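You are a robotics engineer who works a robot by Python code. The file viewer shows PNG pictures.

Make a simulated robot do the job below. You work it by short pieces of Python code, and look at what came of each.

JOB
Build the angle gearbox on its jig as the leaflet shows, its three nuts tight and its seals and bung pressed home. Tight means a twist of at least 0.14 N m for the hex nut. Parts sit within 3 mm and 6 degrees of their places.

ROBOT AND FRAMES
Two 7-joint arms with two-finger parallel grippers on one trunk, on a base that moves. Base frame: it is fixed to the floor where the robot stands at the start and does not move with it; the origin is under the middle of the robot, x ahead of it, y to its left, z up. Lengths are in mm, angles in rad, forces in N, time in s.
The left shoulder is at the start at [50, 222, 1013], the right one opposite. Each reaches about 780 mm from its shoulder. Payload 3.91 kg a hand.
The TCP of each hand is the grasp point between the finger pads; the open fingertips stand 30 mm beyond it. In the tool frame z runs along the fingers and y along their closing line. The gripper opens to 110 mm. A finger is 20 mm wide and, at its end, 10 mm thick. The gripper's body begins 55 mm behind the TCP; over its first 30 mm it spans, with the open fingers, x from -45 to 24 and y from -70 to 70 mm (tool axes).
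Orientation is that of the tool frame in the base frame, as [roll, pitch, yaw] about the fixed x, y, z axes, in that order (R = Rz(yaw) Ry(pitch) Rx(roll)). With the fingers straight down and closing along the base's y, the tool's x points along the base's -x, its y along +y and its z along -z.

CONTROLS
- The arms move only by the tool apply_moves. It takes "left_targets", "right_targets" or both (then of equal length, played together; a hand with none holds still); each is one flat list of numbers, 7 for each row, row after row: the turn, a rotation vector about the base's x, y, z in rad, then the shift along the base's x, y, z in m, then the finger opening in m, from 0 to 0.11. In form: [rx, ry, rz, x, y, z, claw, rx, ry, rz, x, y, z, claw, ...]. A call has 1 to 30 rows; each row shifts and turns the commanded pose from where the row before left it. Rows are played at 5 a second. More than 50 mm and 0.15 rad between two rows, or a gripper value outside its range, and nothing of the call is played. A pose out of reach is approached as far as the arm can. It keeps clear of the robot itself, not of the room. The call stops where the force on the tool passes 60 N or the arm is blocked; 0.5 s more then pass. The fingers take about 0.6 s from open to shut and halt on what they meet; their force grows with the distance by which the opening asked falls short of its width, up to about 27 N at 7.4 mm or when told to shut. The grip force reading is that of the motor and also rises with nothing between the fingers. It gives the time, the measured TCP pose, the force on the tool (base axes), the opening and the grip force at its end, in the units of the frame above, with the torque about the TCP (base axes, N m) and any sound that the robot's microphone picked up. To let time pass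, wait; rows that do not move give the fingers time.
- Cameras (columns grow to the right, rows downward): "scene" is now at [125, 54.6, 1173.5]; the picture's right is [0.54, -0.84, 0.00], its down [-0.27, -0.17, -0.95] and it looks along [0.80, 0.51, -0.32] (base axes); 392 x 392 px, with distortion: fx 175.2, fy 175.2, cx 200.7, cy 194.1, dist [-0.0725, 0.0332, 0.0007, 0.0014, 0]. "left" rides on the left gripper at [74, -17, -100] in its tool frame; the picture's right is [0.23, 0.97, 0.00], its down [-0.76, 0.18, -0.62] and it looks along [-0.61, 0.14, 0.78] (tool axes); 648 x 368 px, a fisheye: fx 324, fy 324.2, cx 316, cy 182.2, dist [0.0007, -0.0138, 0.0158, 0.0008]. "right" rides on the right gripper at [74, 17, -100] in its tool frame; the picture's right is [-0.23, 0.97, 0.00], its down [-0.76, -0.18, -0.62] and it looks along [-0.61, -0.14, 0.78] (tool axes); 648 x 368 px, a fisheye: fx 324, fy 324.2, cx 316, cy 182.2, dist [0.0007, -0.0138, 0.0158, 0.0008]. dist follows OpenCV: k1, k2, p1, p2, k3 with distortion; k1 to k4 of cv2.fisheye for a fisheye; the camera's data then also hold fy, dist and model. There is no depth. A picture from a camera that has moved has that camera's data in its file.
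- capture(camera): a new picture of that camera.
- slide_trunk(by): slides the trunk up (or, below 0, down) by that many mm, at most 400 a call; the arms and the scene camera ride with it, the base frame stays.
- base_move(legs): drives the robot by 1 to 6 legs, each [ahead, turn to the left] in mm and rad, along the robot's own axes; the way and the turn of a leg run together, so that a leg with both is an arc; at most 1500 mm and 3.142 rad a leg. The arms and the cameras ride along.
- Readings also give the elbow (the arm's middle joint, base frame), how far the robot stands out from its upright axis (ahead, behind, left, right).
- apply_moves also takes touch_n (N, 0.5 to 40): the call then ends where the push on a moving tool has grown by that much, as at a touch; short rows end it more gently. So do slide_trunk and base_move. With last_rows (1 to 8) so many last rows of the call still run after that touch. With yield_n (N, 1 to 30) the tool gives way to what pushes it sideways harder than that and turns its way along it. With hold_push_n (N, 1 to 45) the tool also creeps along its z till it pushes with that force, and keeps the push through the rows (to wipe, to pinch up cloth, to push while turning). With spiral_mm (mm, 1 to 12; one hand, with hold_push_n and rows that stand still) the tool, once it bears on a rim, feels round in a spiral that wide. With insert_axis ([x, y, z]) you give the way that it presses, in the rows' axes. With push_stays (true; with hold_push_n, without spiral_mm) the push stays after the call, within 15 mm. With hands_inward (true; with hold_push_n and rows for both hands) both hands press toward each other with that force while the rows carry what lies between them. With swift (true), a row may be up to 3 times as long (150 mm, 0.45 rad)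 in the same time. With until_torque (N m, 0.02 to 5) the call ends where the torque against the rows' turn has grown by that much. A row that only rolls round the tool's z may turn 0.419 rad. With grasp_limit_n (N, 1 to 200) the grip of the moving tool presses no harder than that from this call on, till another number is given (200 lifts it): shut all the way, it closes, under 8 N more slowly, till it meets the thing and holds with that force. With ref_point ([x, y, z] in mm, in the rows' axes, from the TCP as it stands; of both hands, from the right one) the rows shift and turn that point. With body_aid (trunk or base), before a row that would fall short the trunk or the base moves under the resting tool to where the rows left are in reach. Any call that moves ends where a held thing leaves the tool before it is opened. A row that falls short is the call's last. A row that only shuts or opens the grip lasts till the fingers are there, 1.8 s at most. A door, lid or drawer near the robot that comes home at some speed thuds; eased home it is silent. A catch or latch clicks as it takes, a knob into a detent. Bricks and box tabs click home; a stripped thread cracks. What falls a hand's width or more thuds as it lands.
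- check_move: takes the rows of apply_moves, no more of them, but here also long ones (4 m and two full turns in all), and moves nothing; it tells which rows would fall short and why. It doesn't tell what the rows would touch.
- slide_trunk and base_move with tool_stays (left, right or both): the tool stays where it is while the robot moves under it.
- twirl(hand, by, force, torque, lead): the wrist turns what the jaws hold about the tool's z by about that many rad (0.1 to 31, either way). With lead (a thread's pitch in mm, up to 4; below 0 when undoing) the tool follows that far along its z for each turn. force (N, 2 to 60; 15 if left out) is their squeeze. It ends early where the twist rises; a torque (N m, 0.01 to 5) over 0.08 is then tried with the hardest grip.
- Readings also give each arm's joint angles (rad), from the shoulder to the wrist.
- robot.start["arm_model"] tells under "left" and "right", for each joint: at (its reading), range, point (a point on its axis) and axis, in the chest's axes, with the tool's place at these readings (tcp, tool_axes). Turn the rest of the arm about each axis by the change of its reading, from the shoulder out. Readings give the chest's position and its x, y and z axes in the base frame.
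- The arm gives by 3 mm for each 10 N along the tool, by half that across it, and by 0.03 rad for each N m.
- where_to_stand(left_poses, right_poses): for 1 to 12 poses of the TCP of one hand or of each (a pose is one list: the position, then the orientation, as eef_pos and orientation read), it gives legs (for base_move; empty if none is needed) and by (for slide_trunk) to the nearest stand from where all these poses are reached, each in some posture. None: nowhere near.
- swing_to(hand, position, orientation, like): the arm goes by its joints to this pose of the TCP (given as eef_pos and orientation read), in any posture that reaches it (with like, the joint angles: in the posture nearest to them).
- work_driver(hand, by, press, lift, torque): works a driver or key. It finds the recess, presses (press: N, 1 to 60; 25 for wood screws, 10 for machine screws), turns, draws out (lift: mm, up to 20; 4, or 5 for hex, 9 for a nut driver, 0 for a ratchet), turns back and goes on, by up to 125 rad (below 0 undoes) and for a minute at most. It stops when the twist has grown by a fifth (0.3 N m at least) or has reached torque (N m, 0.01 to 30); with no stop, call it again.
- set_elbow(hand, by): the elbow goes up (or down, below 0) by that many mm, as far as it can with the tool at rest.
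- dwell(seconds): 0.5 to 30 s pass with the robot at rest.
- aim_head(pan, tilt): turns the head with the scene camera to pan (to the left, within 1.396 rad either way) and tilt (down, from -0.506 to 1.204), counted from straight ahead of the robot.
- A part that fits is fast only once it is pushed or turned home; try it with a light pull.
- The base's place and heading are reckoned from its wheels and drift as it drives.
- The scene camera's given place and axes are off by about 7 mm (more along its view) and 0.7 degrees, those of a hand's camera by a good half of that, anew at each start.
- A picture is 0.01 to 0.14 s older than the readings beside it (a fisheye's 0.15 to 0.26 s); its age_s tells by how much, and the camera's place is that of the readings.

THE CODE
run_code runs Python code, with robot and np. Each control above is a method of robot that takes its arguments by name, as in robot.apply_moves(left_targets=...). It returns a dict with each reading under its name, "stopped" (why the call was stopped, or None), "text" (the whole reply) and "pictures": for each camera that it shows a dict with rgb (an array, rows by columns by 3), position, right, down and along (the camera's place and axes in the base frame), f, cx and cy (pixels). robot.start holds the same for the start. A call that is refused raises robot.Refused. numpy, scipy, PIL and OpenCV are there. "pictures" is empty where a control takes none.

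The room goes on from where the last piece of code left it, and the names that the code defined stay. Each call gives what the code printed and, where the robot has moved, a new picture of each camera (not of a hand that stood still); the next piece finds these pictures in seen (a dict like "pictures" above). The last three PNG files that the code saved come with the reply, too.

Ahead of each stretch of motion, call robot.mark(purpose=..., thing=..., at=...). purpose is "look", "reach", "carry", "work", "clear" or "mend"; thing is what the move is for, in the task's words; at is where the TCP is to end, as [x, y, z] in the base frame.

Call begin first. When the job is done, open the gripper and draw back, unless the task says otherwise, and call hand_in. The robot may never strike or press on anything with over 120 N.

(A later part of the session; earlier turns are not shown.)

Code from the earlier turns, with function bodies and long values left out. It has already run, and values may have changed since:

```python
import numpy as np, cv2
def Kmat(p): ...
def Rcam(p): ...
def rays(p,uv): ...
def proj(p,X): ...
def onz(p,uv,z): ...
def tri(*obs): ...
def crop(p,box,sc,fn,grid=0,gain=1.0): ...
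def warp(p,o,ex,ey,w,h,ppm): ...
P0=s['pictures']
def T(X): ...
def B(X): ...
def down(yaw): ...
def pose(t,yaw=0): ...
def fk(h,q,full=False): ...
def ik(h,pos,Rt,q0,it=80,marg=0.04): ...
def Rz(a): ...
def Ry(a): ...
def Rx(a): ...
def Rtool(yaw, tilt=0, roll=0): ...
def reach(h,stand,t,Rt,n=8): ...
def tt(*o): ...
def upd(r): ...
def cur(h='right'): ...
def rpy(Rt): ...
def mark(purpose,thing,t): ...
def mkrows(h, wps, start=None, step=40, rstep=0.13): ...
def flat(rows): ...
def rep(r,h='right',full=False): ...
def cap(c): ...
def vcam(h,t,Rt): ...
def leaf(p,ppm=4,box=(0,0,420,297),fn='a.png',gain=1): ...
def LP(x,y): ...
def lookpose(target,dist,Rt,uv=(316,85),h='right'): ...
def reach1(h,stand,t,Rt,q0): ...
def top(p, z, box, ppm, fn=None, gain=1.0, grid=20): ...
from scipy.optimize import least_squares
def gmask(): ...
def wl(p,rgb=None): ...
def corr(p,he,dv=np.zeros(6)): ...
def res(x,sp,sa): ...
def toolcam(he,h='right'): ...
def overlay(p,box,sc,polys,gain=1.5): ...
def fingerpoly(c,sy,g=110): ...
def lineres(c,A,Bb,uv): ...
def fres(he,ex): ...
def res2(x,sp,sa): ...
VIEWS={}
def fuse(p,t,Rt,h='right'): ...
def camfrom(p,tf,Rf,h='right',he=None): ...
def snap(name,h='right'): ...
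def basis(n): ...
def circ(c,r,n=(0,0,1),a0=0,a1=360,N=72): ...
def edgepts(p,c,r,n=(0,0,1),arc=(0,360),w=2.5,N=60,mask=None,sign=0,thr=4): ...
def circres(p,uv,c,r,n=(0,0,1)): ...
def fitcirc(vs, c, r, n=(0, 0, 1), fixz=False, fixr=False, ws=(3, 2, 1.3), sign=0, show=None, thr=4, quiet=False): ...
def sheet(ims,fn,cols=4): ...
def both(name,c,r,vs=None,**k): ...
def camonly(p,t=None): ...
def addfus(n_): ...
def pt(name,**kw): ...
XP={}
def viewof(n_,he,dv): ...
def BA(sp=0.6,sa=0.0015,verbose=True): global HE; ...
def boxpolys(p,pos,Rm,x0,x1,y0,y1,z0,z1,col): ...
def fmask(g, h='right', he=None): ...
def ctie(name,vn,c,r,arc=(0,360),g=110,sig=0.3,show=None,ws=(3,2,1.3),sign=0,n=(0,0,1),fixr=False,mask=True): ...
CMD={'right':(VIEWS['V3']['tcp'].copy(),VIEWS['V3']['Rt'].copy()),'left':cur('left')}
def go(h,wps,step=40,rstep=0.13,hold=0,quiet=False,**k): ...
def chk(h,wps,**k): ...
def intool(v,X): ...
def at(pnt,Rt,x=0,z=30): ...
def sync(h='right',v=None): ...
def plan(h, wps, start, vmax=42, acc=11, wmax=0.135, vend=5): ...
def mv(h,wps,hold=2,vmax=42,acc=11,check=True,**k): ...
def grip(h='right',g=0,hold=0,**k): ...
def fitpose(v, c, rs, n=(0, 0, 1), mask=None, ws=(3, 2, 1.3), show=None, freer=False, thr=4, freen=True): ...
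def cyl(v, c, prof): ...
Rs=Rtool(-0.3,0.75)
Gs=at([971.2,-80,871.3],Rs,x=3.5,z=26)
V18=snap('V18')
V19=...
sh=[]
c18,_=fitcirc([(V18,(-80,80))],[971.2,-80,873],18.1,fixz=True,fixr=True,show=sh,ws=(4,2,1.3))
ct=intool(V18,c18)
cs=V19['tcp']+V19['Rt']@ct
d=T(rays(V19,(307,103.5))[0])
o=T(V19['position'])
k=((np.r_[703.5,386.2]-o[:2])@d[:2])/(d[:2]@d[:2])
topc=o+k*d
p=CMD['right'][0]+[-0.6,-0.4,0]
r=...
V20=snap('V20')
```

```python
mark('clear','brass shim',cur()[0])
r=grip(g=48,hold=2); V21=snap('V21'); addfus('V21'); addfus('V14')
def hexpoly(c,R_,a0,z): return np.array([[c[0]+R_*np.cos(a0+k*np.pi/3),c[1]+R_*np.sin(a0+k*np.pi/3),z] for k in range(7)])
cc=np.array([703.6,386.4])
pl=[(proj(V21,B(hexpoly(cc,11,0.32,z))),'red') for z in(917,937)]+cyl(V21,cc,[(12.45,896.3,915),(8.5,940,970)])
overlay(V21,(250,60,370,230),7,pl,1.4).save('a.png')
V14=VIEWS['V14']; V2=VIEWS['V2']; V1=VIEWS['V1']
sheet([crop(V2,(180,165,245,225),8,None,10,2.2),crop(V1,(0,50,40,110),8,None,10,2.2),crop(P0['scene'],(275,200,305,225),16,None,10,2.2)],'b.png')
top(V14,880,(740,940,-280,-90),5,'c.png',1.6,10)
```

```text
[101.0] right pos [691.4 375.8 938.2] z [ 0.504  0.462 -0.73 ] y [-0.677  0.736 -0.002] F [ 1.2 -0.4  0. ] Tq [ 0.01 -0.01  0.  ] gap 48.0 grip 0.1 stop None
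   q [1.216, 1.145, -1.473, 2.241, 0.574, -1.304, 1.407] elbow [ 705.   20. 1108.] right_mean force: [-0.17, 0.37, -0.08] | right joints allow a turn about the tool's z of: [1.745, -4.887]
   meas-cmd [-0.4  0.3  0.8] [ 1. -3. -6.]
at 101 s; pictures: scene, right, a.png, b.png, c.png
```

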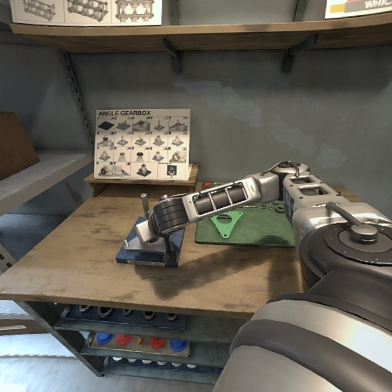

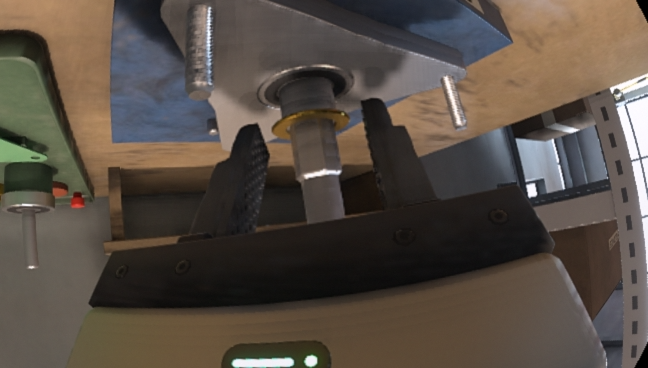

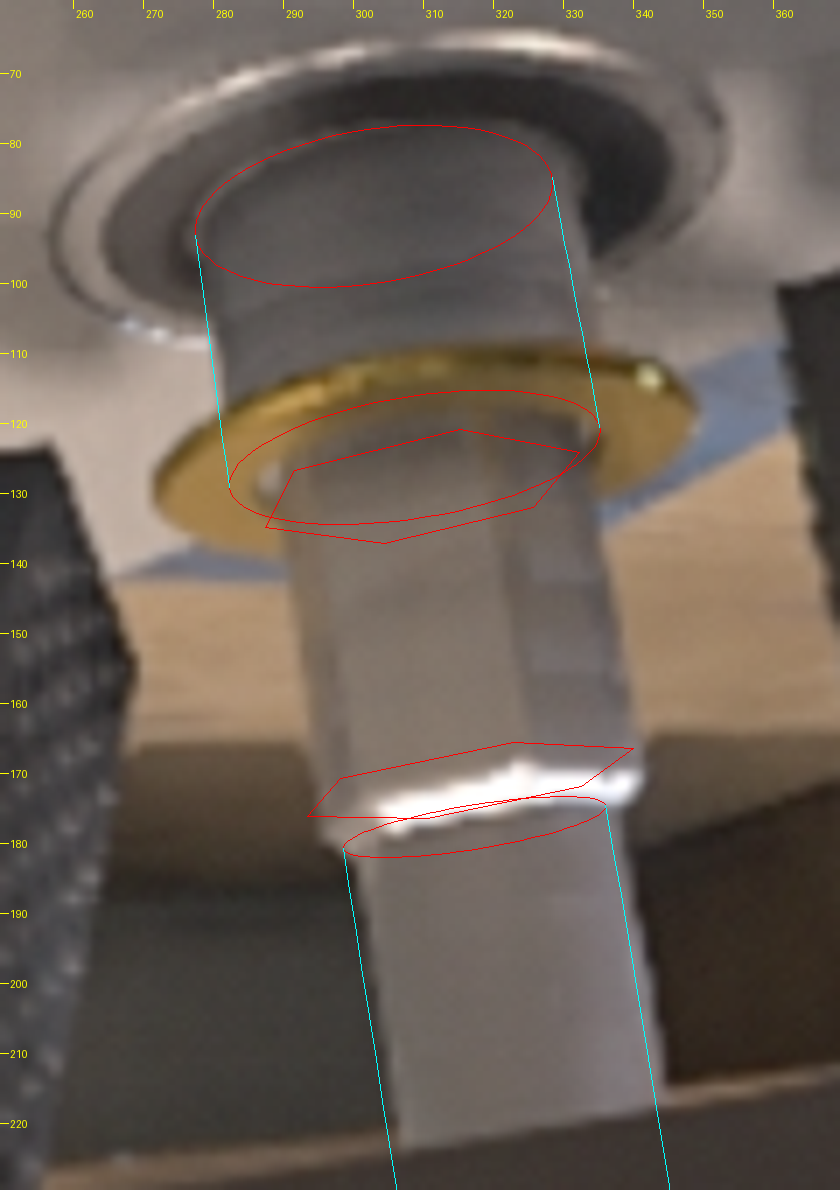

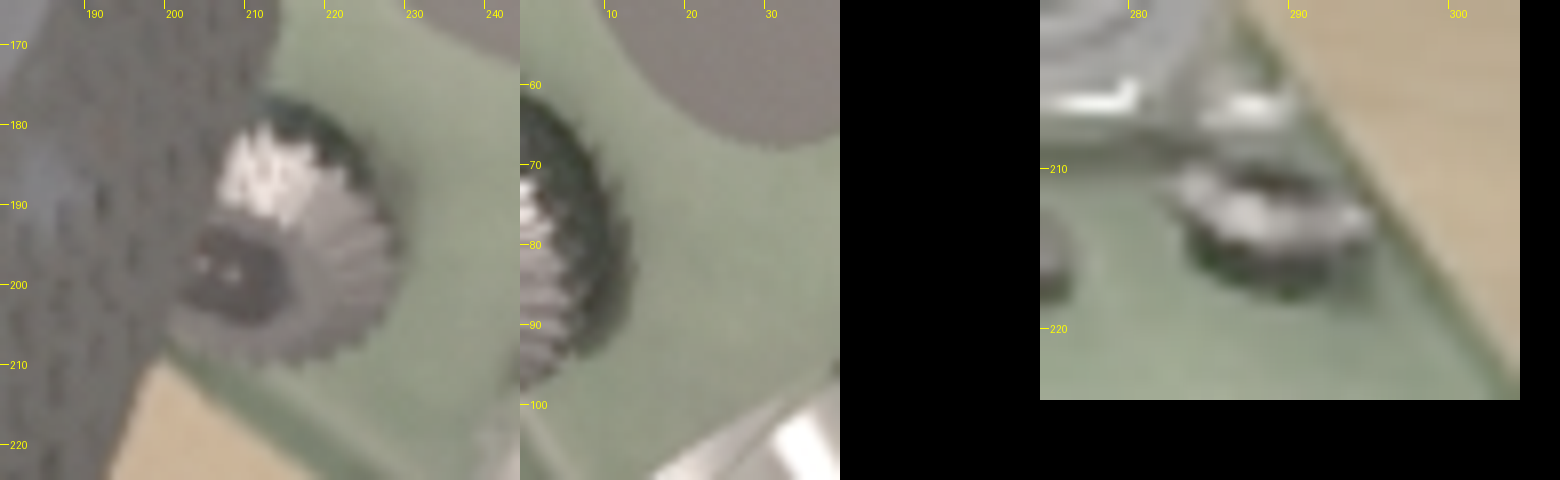

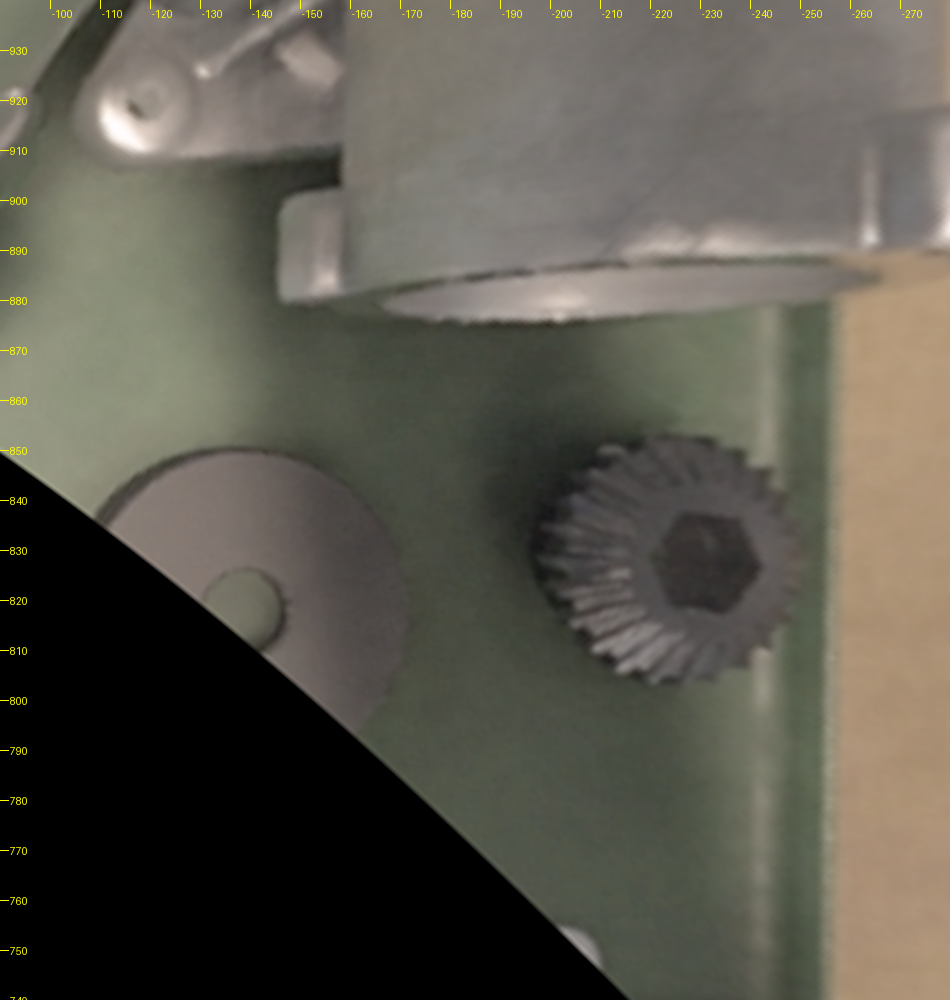

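```python
X,e=tt((V14,(107.3,83.8)),(V2,(208.5,198.7))); print(X,e)
hx=T(onz(V14,[(105.5,72),(97.5,78.5),(99,89),(109,95.3),(117,89.3),(115.3,78)],X[2])); m=hx.mean(0); d=hx-m
print(m,np.linalg.norm(d,axis=1),np.angle(np.exp(6j*np.arctan2(d[:,1],d[:,0])).mean())/6)
tips=[(103,52.7),(109,52.7),(115.7,54.3),(97,56),(87.7,78),(88,72),(112.3,108),(118.5,107),(123.7,105.5),(135.5,84.5),(134.5,68)]
for z in (874,877,880):
    P=T(onz(V14,tips,z)); f=least_squares(lambda x:np.hypot(P[:,0]-x[0],P[:,1]-x[1])-x[2],[827,-225,25]); print(z,f.x,np.abs(f.fun).mean())
for yaw in (-0.5,-0.7,-0.9,-1.1):
    Rg=Rtool(yaw,0.75); print(yaw,chk('right',[([700,200,1020],None,None),(at([828,-226,876],Rg,x=2,z=25),Rg,None)]))
```

```text
[ 827.967 -226.622  885.609] [0.4, 0.4]
[ 827.869 -226.246  885.609] [10.61  10.601 10.941 10.73  10.744 10.83 ] 0.37604710263464897
874 [ 827.602 -230.136   26.328] 0.6464612791633804
877 [ 827.898 -227.7     25.992] 0.6382029487601227
880 [ 828.195 -225.265   25.655] 0.6299445157059083
17 rows: right hand would fall short: row 4, 5, 6, 7, 8, 9, 10 (row 4: joint 4 at its end (1 is at the shoulder); short by 39.0 mm and 0.0 rad; another posture of the arm reaches the last pose; with body_aid the robot looks for a place from which the rows are in reach)
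-0.5 False
17 rows: right hand would fall short: row 4, 5, 6, 7, 8, 9, 10 (row 4: joint 4 at its end (1 is at the shoulder); short by 39.0 mm and 0.0 rad; another posture of the arm reaches the last pose; with body_aid the robot looks for a place from which the rows are in reach)
-0.7 False
18 rows: right hand would fall short: row 4, 5, 6, 7, 8, 9, 10, 11 (row 4: joint 4 at its end (1 is at the shoulder); short by 39.0 mm and 0.0 rad; another posture of the arm reaches the last pose; with body_aid the robot looks for a place from which the rows are in reach)
-0.9 False
20 rows: right hand would fall short: row 4, 5, 6, 7, 8, 9, 10, 11 (row 4: joint 4 at its end (1 is at the shoulder); short by 39.0 mm and 0.0 rad; another posture of the arm reaches the last pose; with body_aid the robot looks for a place from which the rows are in reach)
-1.1 False
at 101 s; pictures: scene
```

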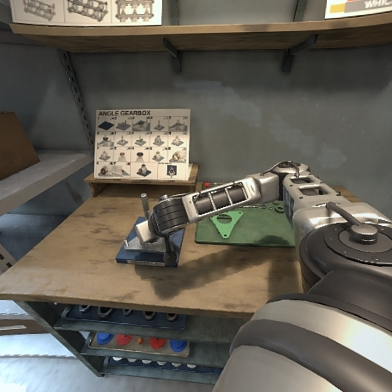

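```python
p,R0=CMD['right']; Rg=Rtool(-1.05,0.75); cg=np.array([828,-226.4,877.5]); Gg=at(cg,Rg,x=2,z=24)
wps=[(p-58*R0[:,2],None,None),([755,255,1010],Rtool(0.4,0.6),60),([815,-60,985],Rtool(-0.6,0.65),68),(Gg+[-6,12,45],Rg,68),(Gg+[0,0,24],Rg,68,14)]
print(chk('right',wps+[(Gg,Rg,None)]))
mark('reach','bevel gear',Gg)
r=mv('right',wps,hold=2); V22=snap('V22'); addfus('V22')
pl=[(proj(V22,B(hexpoly([828,-226.4],10.75,0.376,885.6))),'red'),(proj(V22,B(circ([828,-226.4,878.5],25.8))),'cyan')]
overlay(V22,(220,20,400,170),7,pl,1.8).save('a.png')
```

```text
True
[105.9] right pos [ 821.5 -214.5  921.2] z [ 0.338 -0.593 -0.731] y [ 0.868  0.497 -0.002] F [-0.3  0.  -0.3] Tq [ 0.03 -0.04  0.03] gap 68.2 grip 0.1 stop None
   q [1.351, 2.208, -1.819, 1.794, 0.799, -1.227, 1.854] elbow [ 517. -203. 1181.] right_mean force: [0.54, 0.43, -0.73] | right joints allow a turn about the tool's z of: [2.094, -6.283]
   meas-cmd [ 0.9 -1.   0.8] [-2.  1. -0.]
at 106 s; pictures: scene, right, a.png
```

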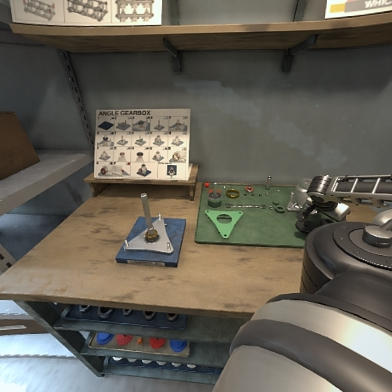

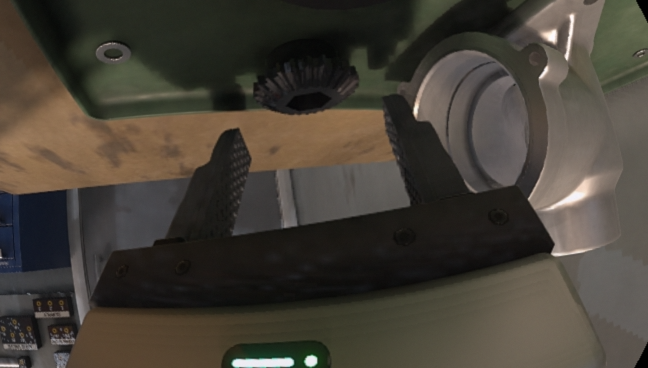

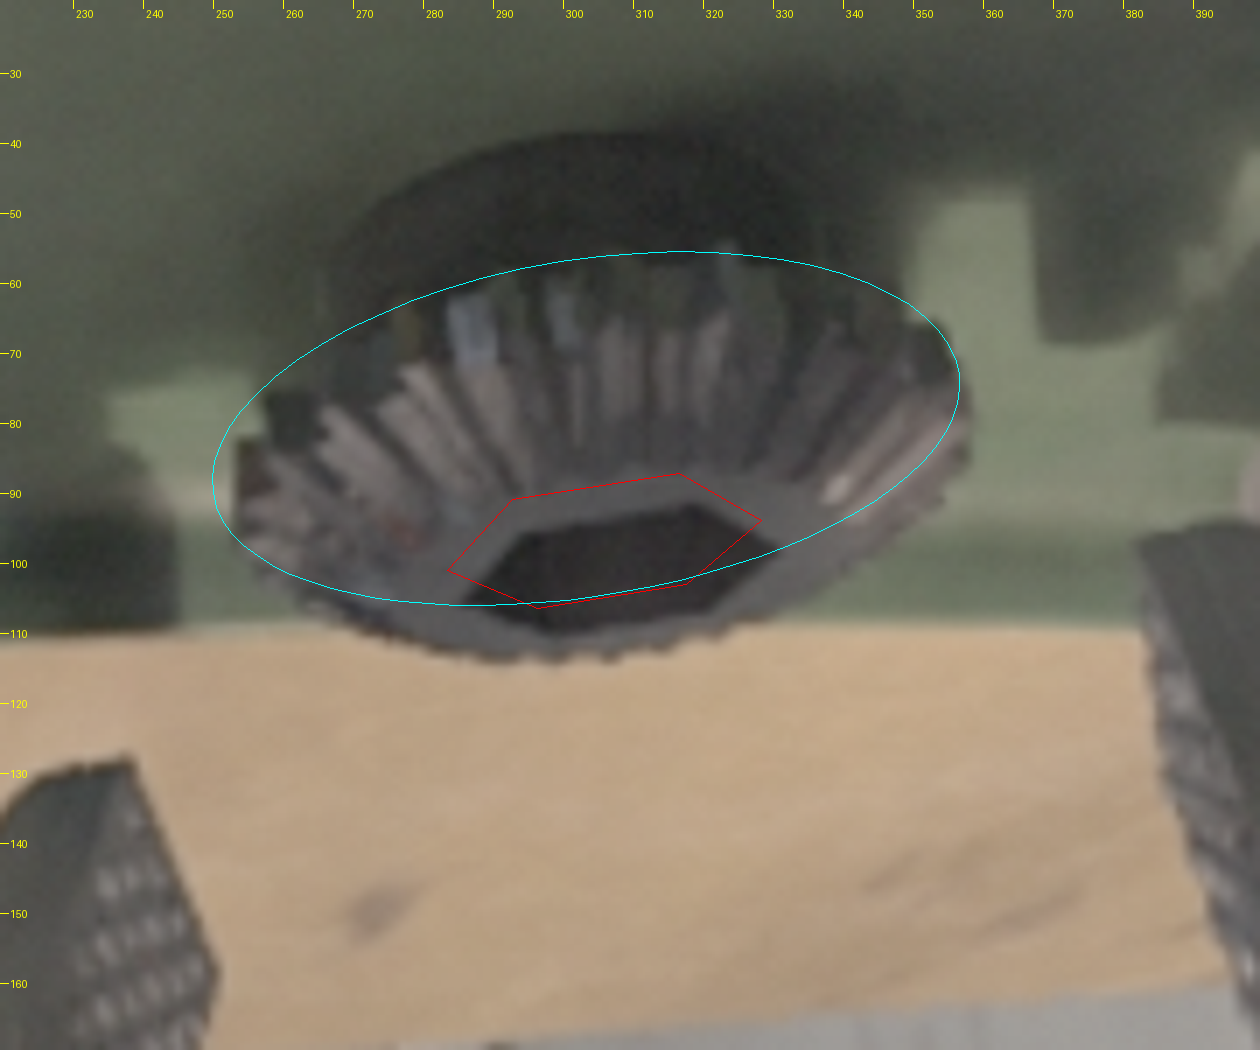

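```python
pt('gear',V14=(107.3,83.8),V2=(208.5,198.7),V22=(308.3,101.2)); pt('washC',V22=(113.3,52.3),V2=(165,136.5))
pt('washB',V18=(319,163.3)); addfus('V18')
BA(verbose=False); print({k:XP[k].round(1) for k in('gear','washC','washB','shim')})
V22=VIEWS['V22']; gc=XP['gear']
hx=T(onz(V22,[(294.3,95.7),(318.5,91.5),(331,97.5),(321,106.7),(298,110.3),(286,105)],gc[2])); d=hx-hx.mean(0)
print(np.linalg.norm(d,axis=1),np.angle(np.exp(6j*np.arctan2(d[:,1],d[:,0])).mean())/6)
sync('right',V22)
cg=gc-[0,0,7.5]; Gg=at(cg,Rg,x=2,z=24)
r=mv('right',[(Gg,Rg,64,8)],hold=0,check=False)
r=grip(hold=2); V23=snap('V23'); crop(V23,(220,60,400,200),7,'a.png',10,2.2)
```

```text
HE [ 1.56  2.84 -4.45] [-3.5 -2.5  3.3] sd [0.2  0.33 0.35 1.32 1.01 0.78] ex [-0.36 -0.6   0.78] rms 0.38
{'gear': array([ 828. , -225.1,  887.9]), 'washC': array([ 739.6, -215. ,  864. ]), 'washB': array([1078.2, -127.6,  864.5]), 'shim': array([970.8, -79.7, 873.4])}
[10.53  10.512 10.84  10.969 10.719 10.537] 0.39991866268180204
[107.2] right pos [ 822.5 -213.5  898.7] z [ 0.337 -0.594 -0.73 ] y [ 0.869  0.494 -0.001] F [ 0.2 -0.2  0.3] Tq [-0.02 -0.    0.02] gap 64.3 grip 0.0 stop None
   q [1.363, 2.168, -1.897, 1.766, 0.768, -1.187, 1.916] elbow [ 528. -202. 1177.] right joints allow a turn about the tool's z of: [1.92, -6.283]
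   meas-cmd [ 1.9 -1.3 -0.6] [-2.  0. -4.]
[108.1] right pos [ 822.3 -213.6  898.8] z [ 0.339 -0.594 -0.73 ] y [0.869 0.496 0.   ] F [0.3 0.4 0.3] Tq [0.02 0.02 0.01] gap 50.0 grip 26.9 stop None
   q [1.363, 2.169, -1.897, 1.766, 0.768, -1.187, 1.916] elbow [ 528. -202. 1177.] right_mean force: [-0.09, -0.59, -0.17] | right joints allow a turn about the tool's z of: [1.92, -6.283]
   meas-cmd [ 1.7 -1.4 -0.5] [-2. -2. -2.]
at 108 s; pictures: scene, right, a.png
```

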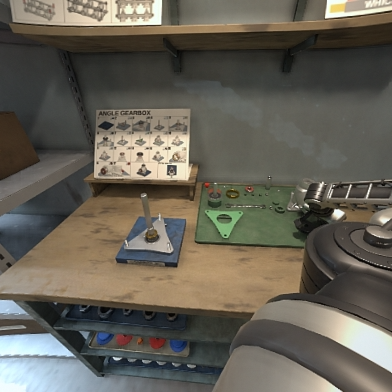

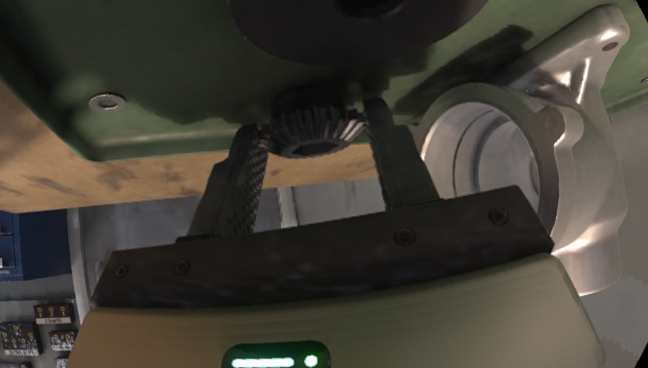

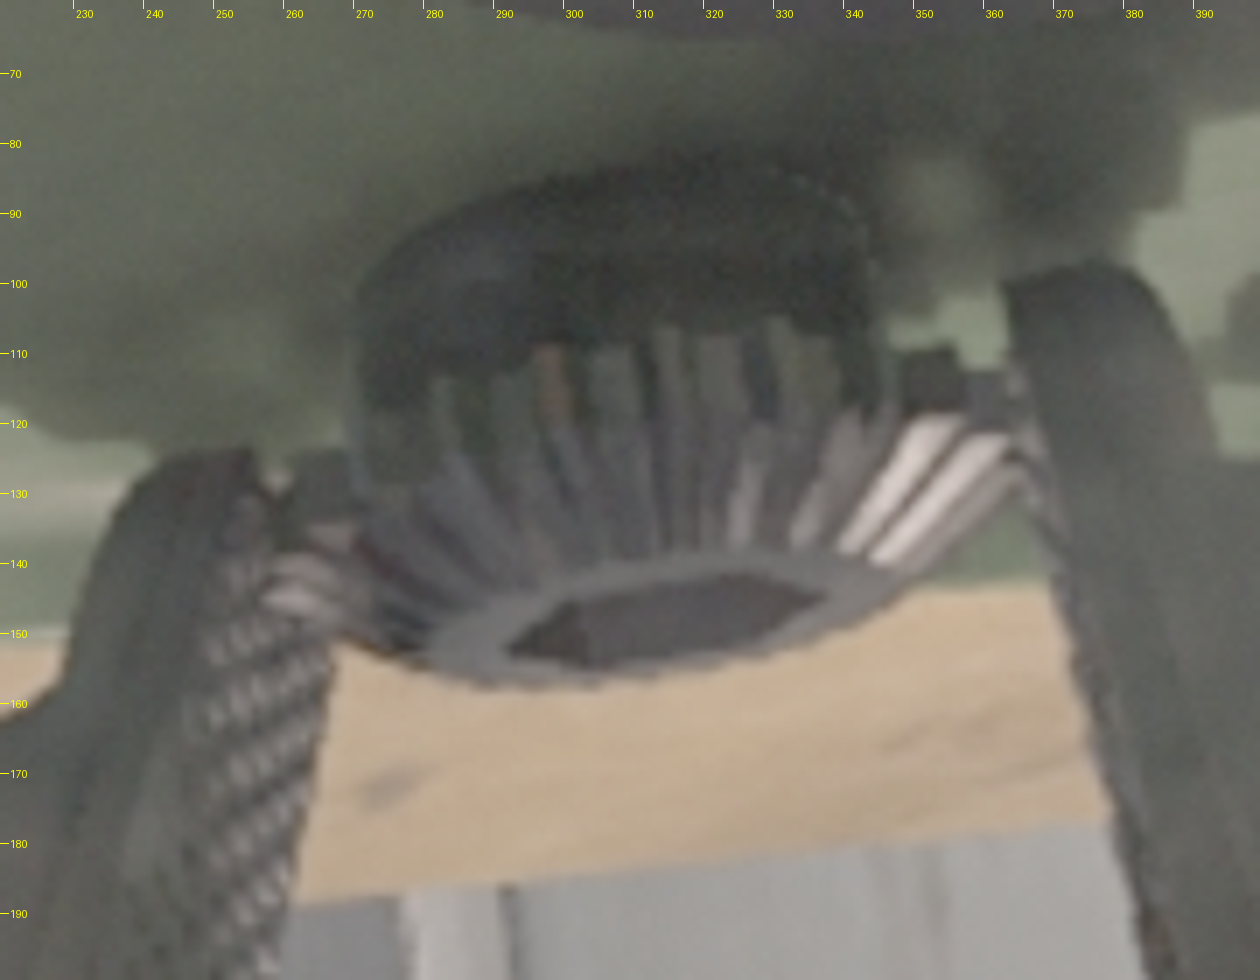

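```python
hx=T(onz(V23,[(292,152.3),(302,145.5),(325.5,141.5),(337.3,144.7),(327,151.3),(304,155)],gc[2])); d=hx-hx.mean(0)
a23=np.angle(np.exp(6j*np.arctan2(d[:,1],d[:,0])).mean())/6
print(hx.mean(0),np.linalg.norm(d,axis=1),a23)
dd=T(rays(V23,(314.7,148.4))[0]); o=T(V23['position']); cgear=o+dd*((gc-o)@dd); gt=intool(V23,cgear); print(cgear,gt)
yawG=-1.05+(0.32-0.39)+2*np.pi/3; Rp=Rtool(yawG,0.75)
Hg=np.array([703.6,386.3,1092])-Rp@gt; G=CMD['right'][0]
wps=[(G+[0,0,22],None,None,10),(G+[-8,25,60],None,None),([815,60,1050],Rtool(-0.1,0.75),None),(Hg+[40,-90,2],Rtool(0.75,0.75),None),(Hg,Rp,None,25)]
if chk('right',wps+[(Hg-[0,0,150],None,None)]):
    mark('carry','bevel gear',Hg-[0,0,150])
    r=mv('right',wps,hold=3,check=False); V24=snap('V24')
    cn=V24['tcp']+V24['Rt']@gt; print(cn)
    pl=[(proj(V24,B(hexpoly(cn,10.7,0.32,cn[2]))),'red')]+cyl(V24,np.array([703.6,386.3]),[(8.5,950,1055)])+cyl(V24,cn[:2],[(17.5,cn[2]-25,cn[2]-14),(25.6,cn[2]-14,cn[2]-9)])
    overlay(V24,(230,0,400,175),7,pl,1.6).save('a.png')
```

```text
[ 829.499 -226.372  887.86 ] [10.47  10.035 10.16  10.458 10.61  10.404] 0.39027370636396164
[ 828.9   -224.816  888.236] [-2.917  0.227 16.849]
[113.6] right pos [ 694.8  375.3 1101. ] z [ 0.382  0.568 -0.729] y [-0.828  0.561  0.003] F [ 0.9 -0.  -0.9] Tq [-0.04  0.04  0.03] gap 50.0 grip 26.7 stop None
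   q [1.431, 1.206, -1.072, 2.215, 1.154, -1.431, 0.909] elbow [ 703.    8. 1143.] right_mean force: [-0.11, 0.03, -1.39] | right joints allow a turn about the tool's z of: [2.094, -3.84]
   meas-cmd [-1.3  0.4 -1.3] [5. 1. 1.]
[ 702.705  387.623 1089.992]
at 114 s; pictures: scene, right, a.png
```

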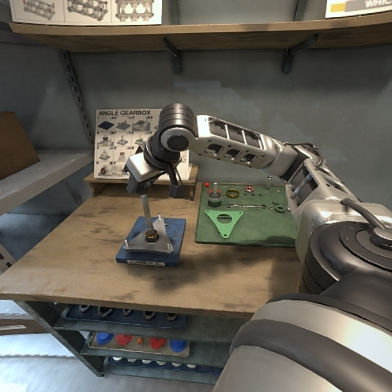

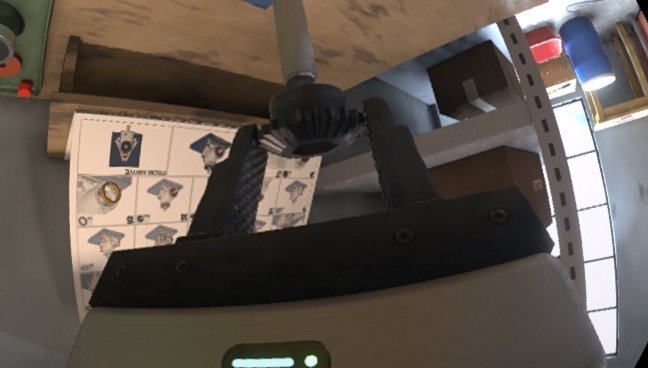

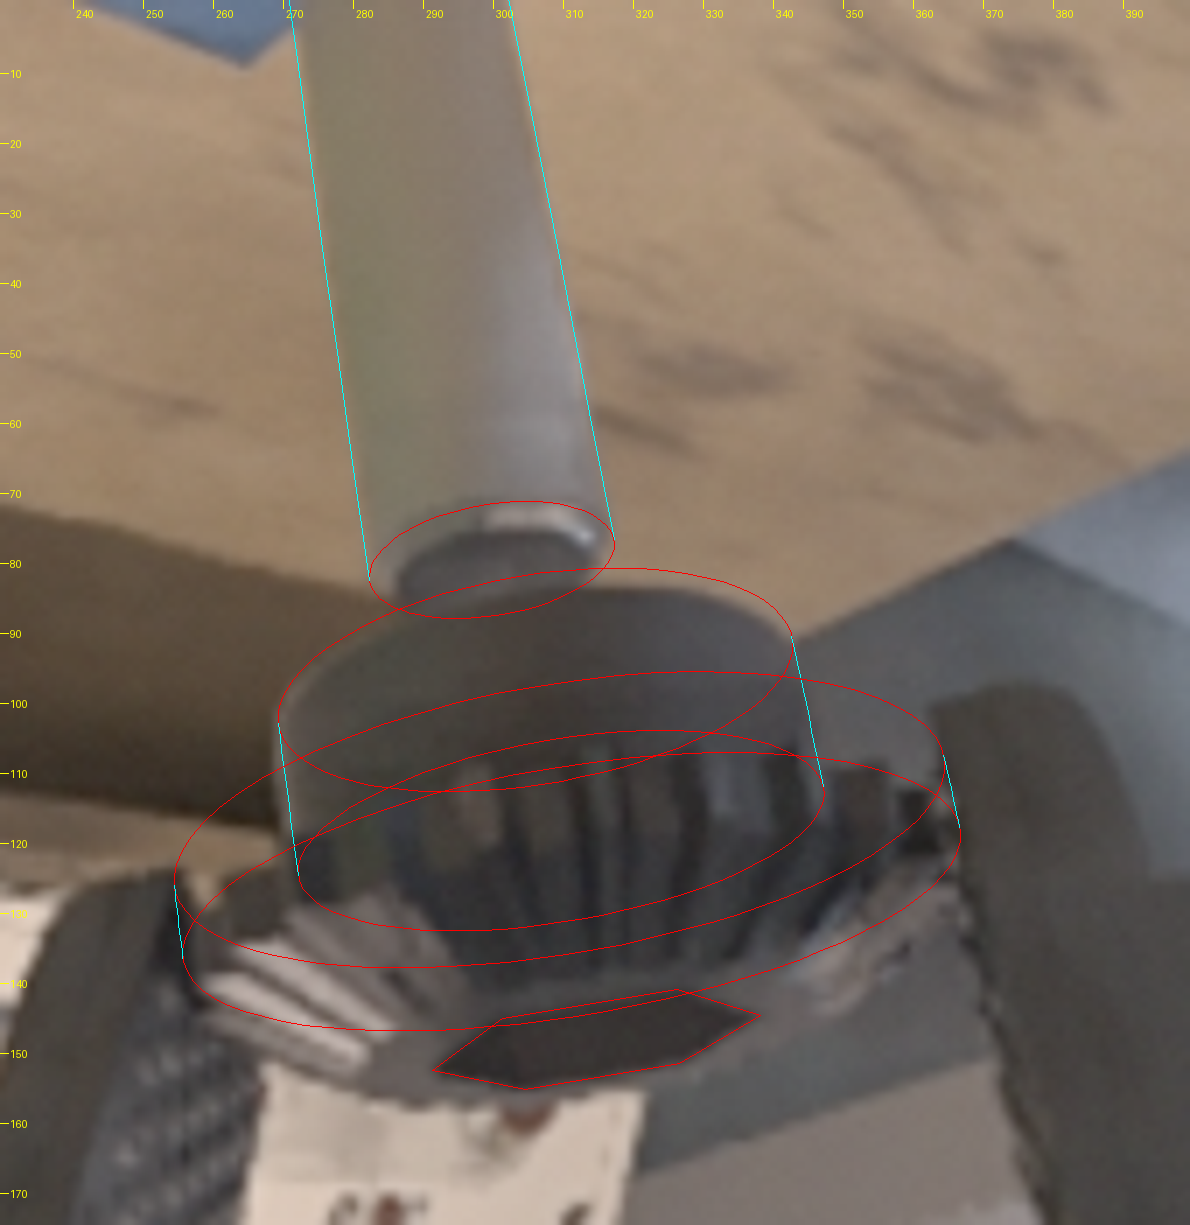

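```python
p=CMD['right'][0]+[0.9,-1.3,0]
r=go('right',[(p+[0,0,-4],None,None,5),(p+[0,0,-24],None,None,4)],touch_n=4)
if not r['stopped']:
    r=mv('right',[(p+[0,0,-118],None,None,10)],hold=0,acc=4,check=False)
    if not r['stopped'] and np.linalg.norm(r['right_wrist_force'])<6:
        r=go('right',[(p+[0,0,-153],None,None,3)],touch_n=5,hold=2)
V25=snap('V25'); print('gear top',(V25['tcp']+V25['Rt']@gt)); crop(V25,(200,20,430,220),6,'a.png',10,1.6)
```

```text
[115.2] right pos [ 697.5  374.5 1078.5] z [ 0.382  0.568 -0.729] y [-0.828  0.561  0.003] F [-0.2 -0.1 -2.3] Tq [-0.04 -0.01  0.05] gap 50.0 grip 26.8 stop None
   q [1.372, 1.234, -1.096, 2.236, 1.098, -1.372, 0.925] elbow [ 703.    0. 1140.] right joints allow a turn about the tool's z of: [2.094, -4.014]
   meas-cmd [0.5 0.9 0.2] [5. 1. 1.]
[118.4] right pos [695.9 373.7 984.3] z [ 0.383  0.567 -0.729] y [-0.827  0.562  0.002] F [-0.1  0.4 -2.3] Tq [-0.01  0.04 -0.01] gap 50.0 grip 27.0 stop None
   q [1.14, 1.264, -1.206, 2.262, 0.813, -1.173, 1.033] elbow [ 695.  -15. 1113.] right joints allow a turn about the tool's z of: [3.491, -4.189]
   meas-cmd [-1.1  0.1 -0. ] [ 4. -1. -0.]
[121.4] right pos [697.4 374.8 949.4] z [ 0.384  0.57  -0.726] y [-0.829  0.56   0.001] F [0.8 0.  1.3] Tq [ 0.05 -0.02 -0.01] gap 49.9 grip 27.0 stop None
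   q [1.056, 1.253, -1.244, 2.243, 0.698, -1.105, 1.079] elbow [ 691.  -14. 1103.] right_mean force: [-0.74, -0.64, 1.11] | right joints allow a turn about the tool's z of: [3.316, -4.189]
   meas-cmd [0.4 1.2 0.1] [ 7. -4.  2.]
gear top [704.011 386.446 939.681]
at 121 s; pictures: scene, right, a.png
```

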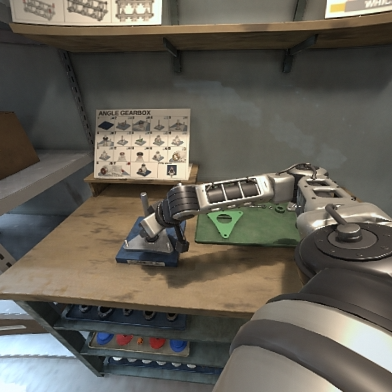

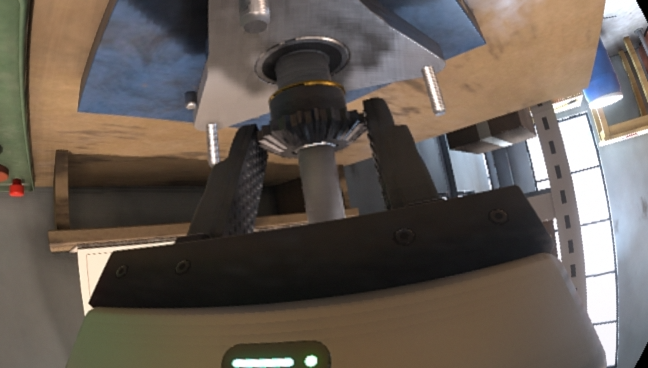

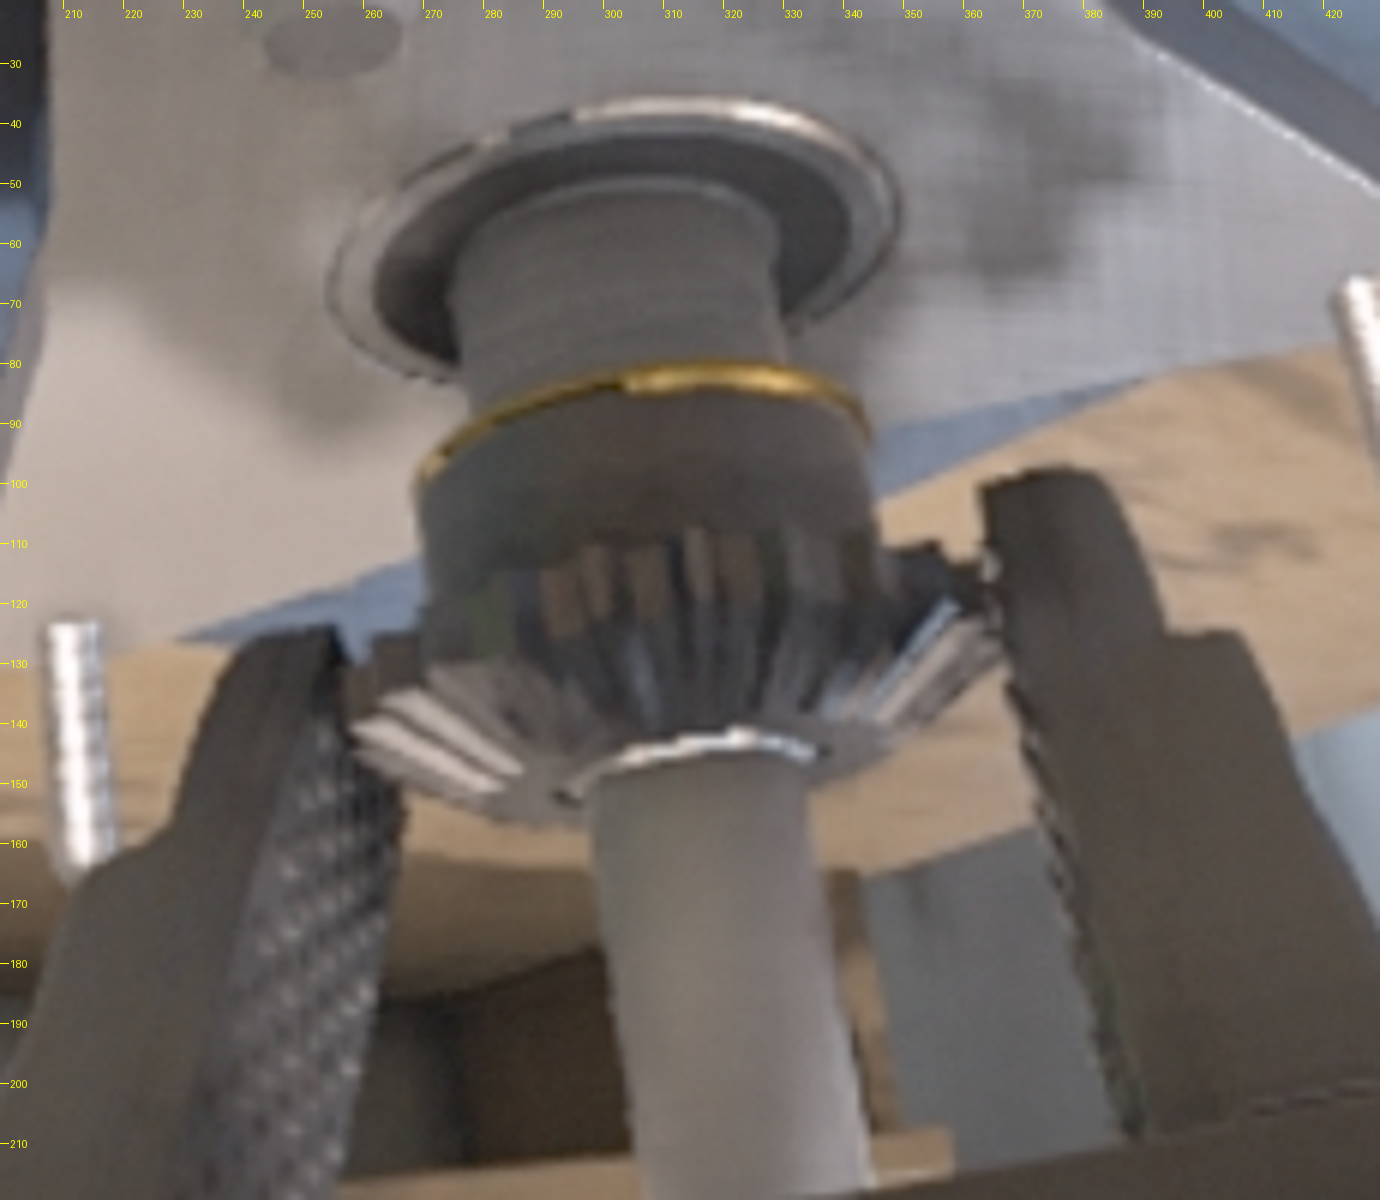

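```python
mark('clear','bevel gear',cur()[0]-55*CMD['right'][1][:,2])
r=grip(g=62,quiet=True)
print(XP['sleevetop'])
p,R0=CMD['right']; Rv=Rtool(-0.3,0.75); cv_=np.array([1094,-76,903]); Gv=at(cv_,Rv,x=0,z=20); fw=np.array([np.cos(-.3),np.sin(-.3),0])
wps=[(p-58*R0[:,2],None,None),([770,255,1015],Rtool(0.45,0.7),56),([960,20,990],Rtool(-0.25,0.75),48),(Gv-42*fw+[0,0,18],Rv,46,25)]
print(chk('right',wps+[(Gv,Rv,None)]))
mark('reach','spacer sleeve',Gv)
r=mv('right',wps,hold=2); V26=snap('V26'); addfus('V26')
st=XP['sleevetop']
overlay(V26,(200,0,450,220),6,cyl(V26,st[:2],[(11,863,st[2])]),1.3).save('a.png')
```

```text
[1094.926  -75.188  927.82 ]
True
[127.4] right pos [1042.1  -60.6  935.2] z [ 0.656 -0.2   -0.728] y [0.293 0.956 0.001] F [ 0.  -0.4 -0.2] Tq [-0.    0.02  0.  ] gap 45.9 grip 0.0 stop None
   q [1.045, 1.63, -1.403, 1.108, 1.093, -0.749, 1.047] elbow [ 653. -101. 1158.] right_mean force: [0.26, 0.09, 0.06] | right joints allow a turn about the tool's z of: [1.92, -4.014]
   meas-cmd [ 1.3 -1.1 -0.4] [-1. -6.  3.]
at 127 s; pictures: scene, right, a.png
```

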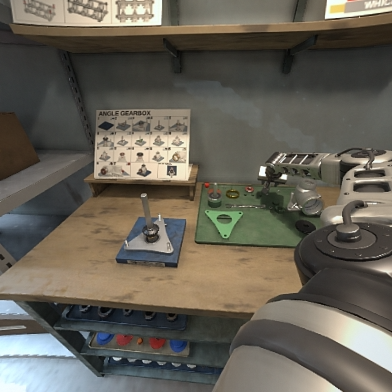

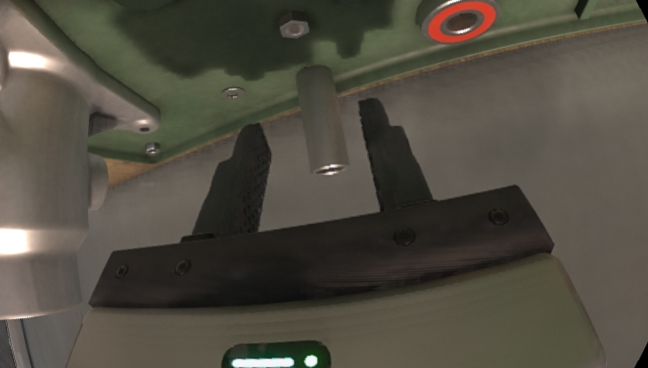

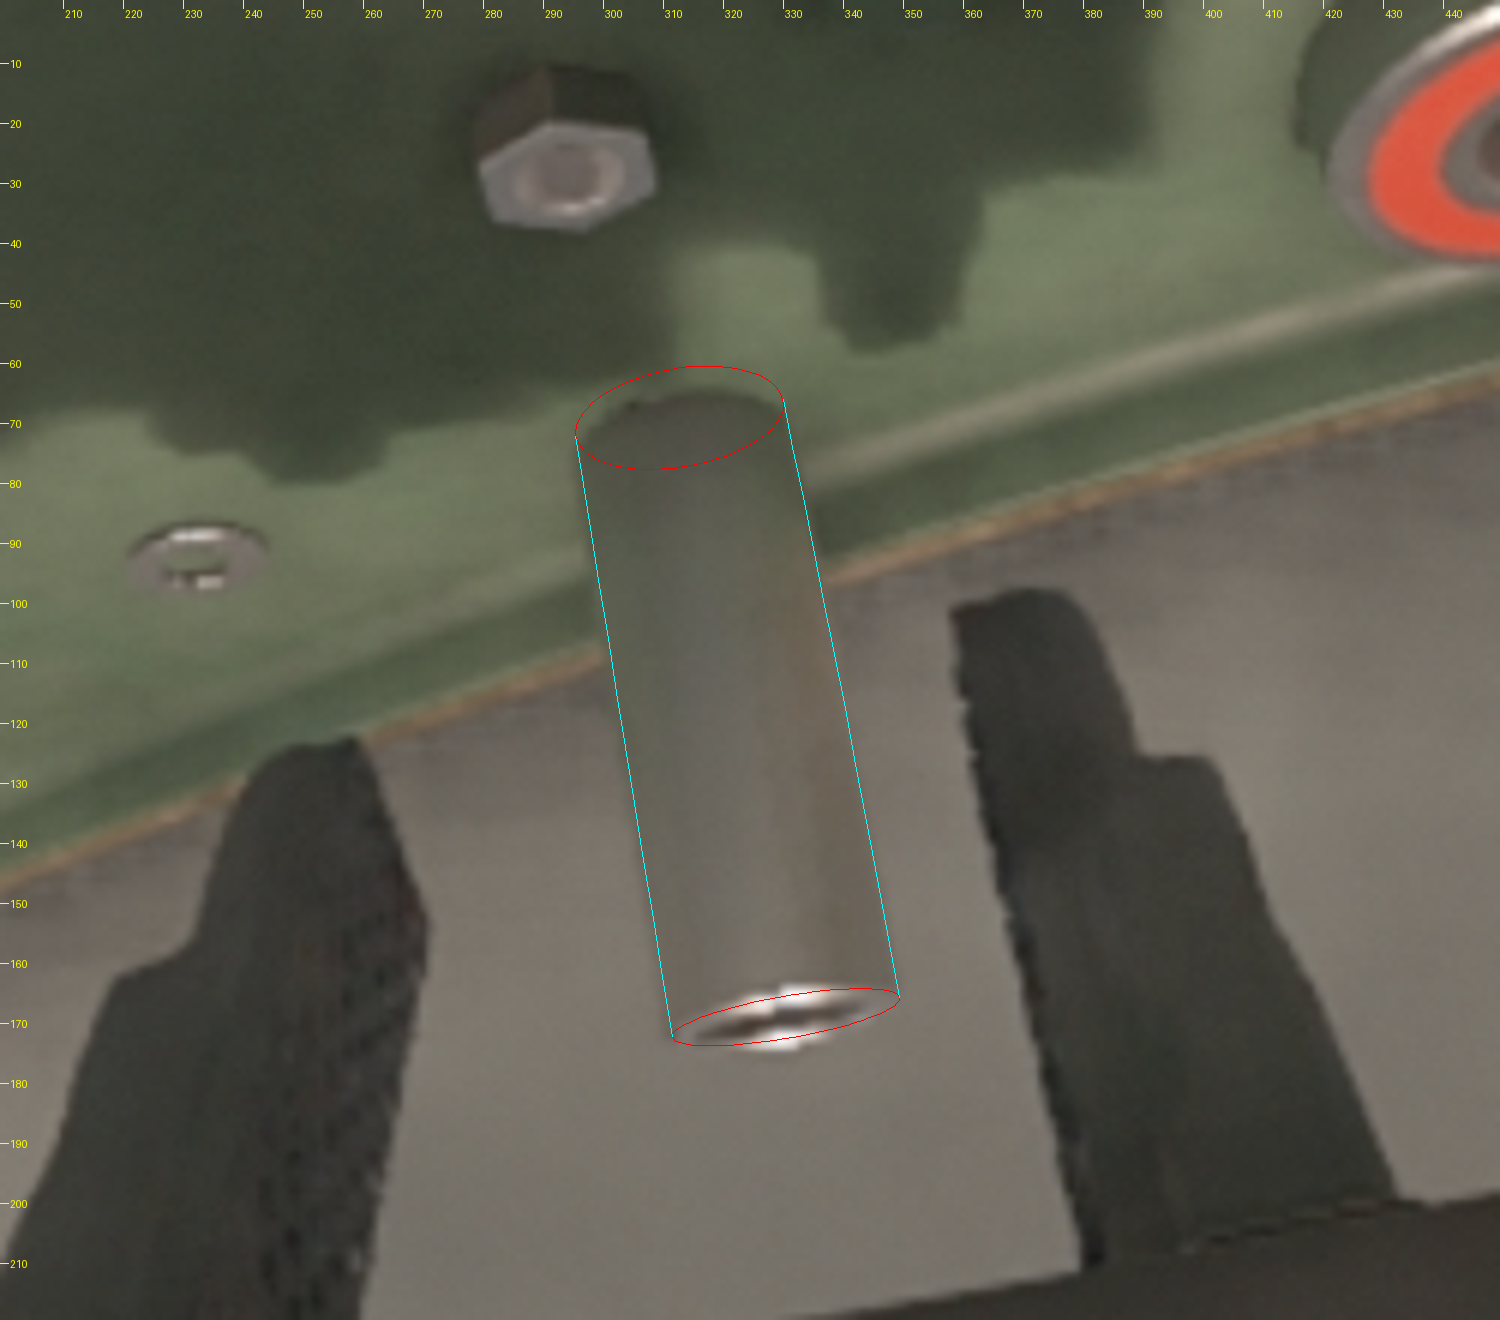

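```python
pt('sleevetop',V26=(329.7,169)); pt('nutB',V26=(293.7,29)); pt('washB',V26=(232.5,92.3))
ctie('redbrg','V26',XP['redbrg'],18.5,g=46,sign=-1,sig=0.6)
BA(verbose=False); print({k:XP[k].round(1) for k in('sleevetop','nutB','washB','redbrg')})
V26=VIEWS['V26']; st=XP['sleevetop']
print('foot',fitcirc([(V26,(110,230))],[st[0]+2,st[1]-1,863.2],11,fixz=True,fixr=True,ws=(4,2)))
cv_=np.array([st[0],st[1],903]); Gv=at(cv_,Rv,x=0,z=20)
sync('right',V26)
r=mv('right',[(Gv,Rv,42,12)],hold=1)
V27=snap('V27')
overlay(V27,(200,0,450,220),5,cyl(V27,st[:2],[(11,863,st[2])]),1.3).save('a.png')
r=grip(hold=2); V28=snap('V28')
overlay(V28,(200,0,450,220),5,cyl(V28,st[:2],[(11,863,st[2])]),1.3).save('b.png')
```

```text
redbrg V26 [1075.8   17.2  875.2] dia 37.02
HE [ 1.53  2.87 -4.59] [-3.7 -2.2  3.4] sd [0.19 0.33 0.33 1.29 0.97 0.75] ex [-0.36 -0.67  0.81] rms 0.4
{'sleevetop': array([1096.5,  -76.3,  927.1]), 'nutB': array([1040. ,  -57.8,  869.1]), 'washB': array([1078.6, -127.7,  864.4]), 'redbrg': array([1075.7,   17.7,  875. ])}
  circle [1097.84  -76.72  863.2 ] dia 22.00 n [60] med res 0.19
foot (array([1097.836,  -76.717,  863.2  ]), 11)
[128.7] right pos [1084.9  -69.8  917.2] z [ 0.648 -0.199 -0.735] y [ 0.293  0.956 -0.   ] F [-0.1  0.7  0.3] Tq [-0.01 -0.04  0.02] gap 42.7 grip 0.0 stop None
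   q [1.058, 1.412, -1.365, 0.674, 1.281, -0.686, 0.719] elbow [ 683.  -54. 1126.] right joints allow a turn about the tool's z of: [2.269, -3.665]
   meas-cmd [ 1.5  2.4 -0.4] [1. 5. 2.]
[129.7] right pos [1083.4  -71.7  918.5] z [ 0.65  -0.202 -0.732] y [ 0.293  0.956 -0.003] F [-0.  -1.7  2.5] Tq [-0.03 -0.01  0.  ] gap 22.6 grip 27.6 stop None
   q [1.054, 1.412, -1.365, 0.674, 1.279, -0.682, 0.721] elbow [ 683.  -54. 1126.] right_mean force: [0.46, -0.56, 1.45] | right joints allow a turn about the tool's z of: [2.269, -3.665]
   meas-cmd [-0.   0.5  0.9] [-2.  2.  2.]
at 130 s; pictures: scene, right, a.png, b.png
```

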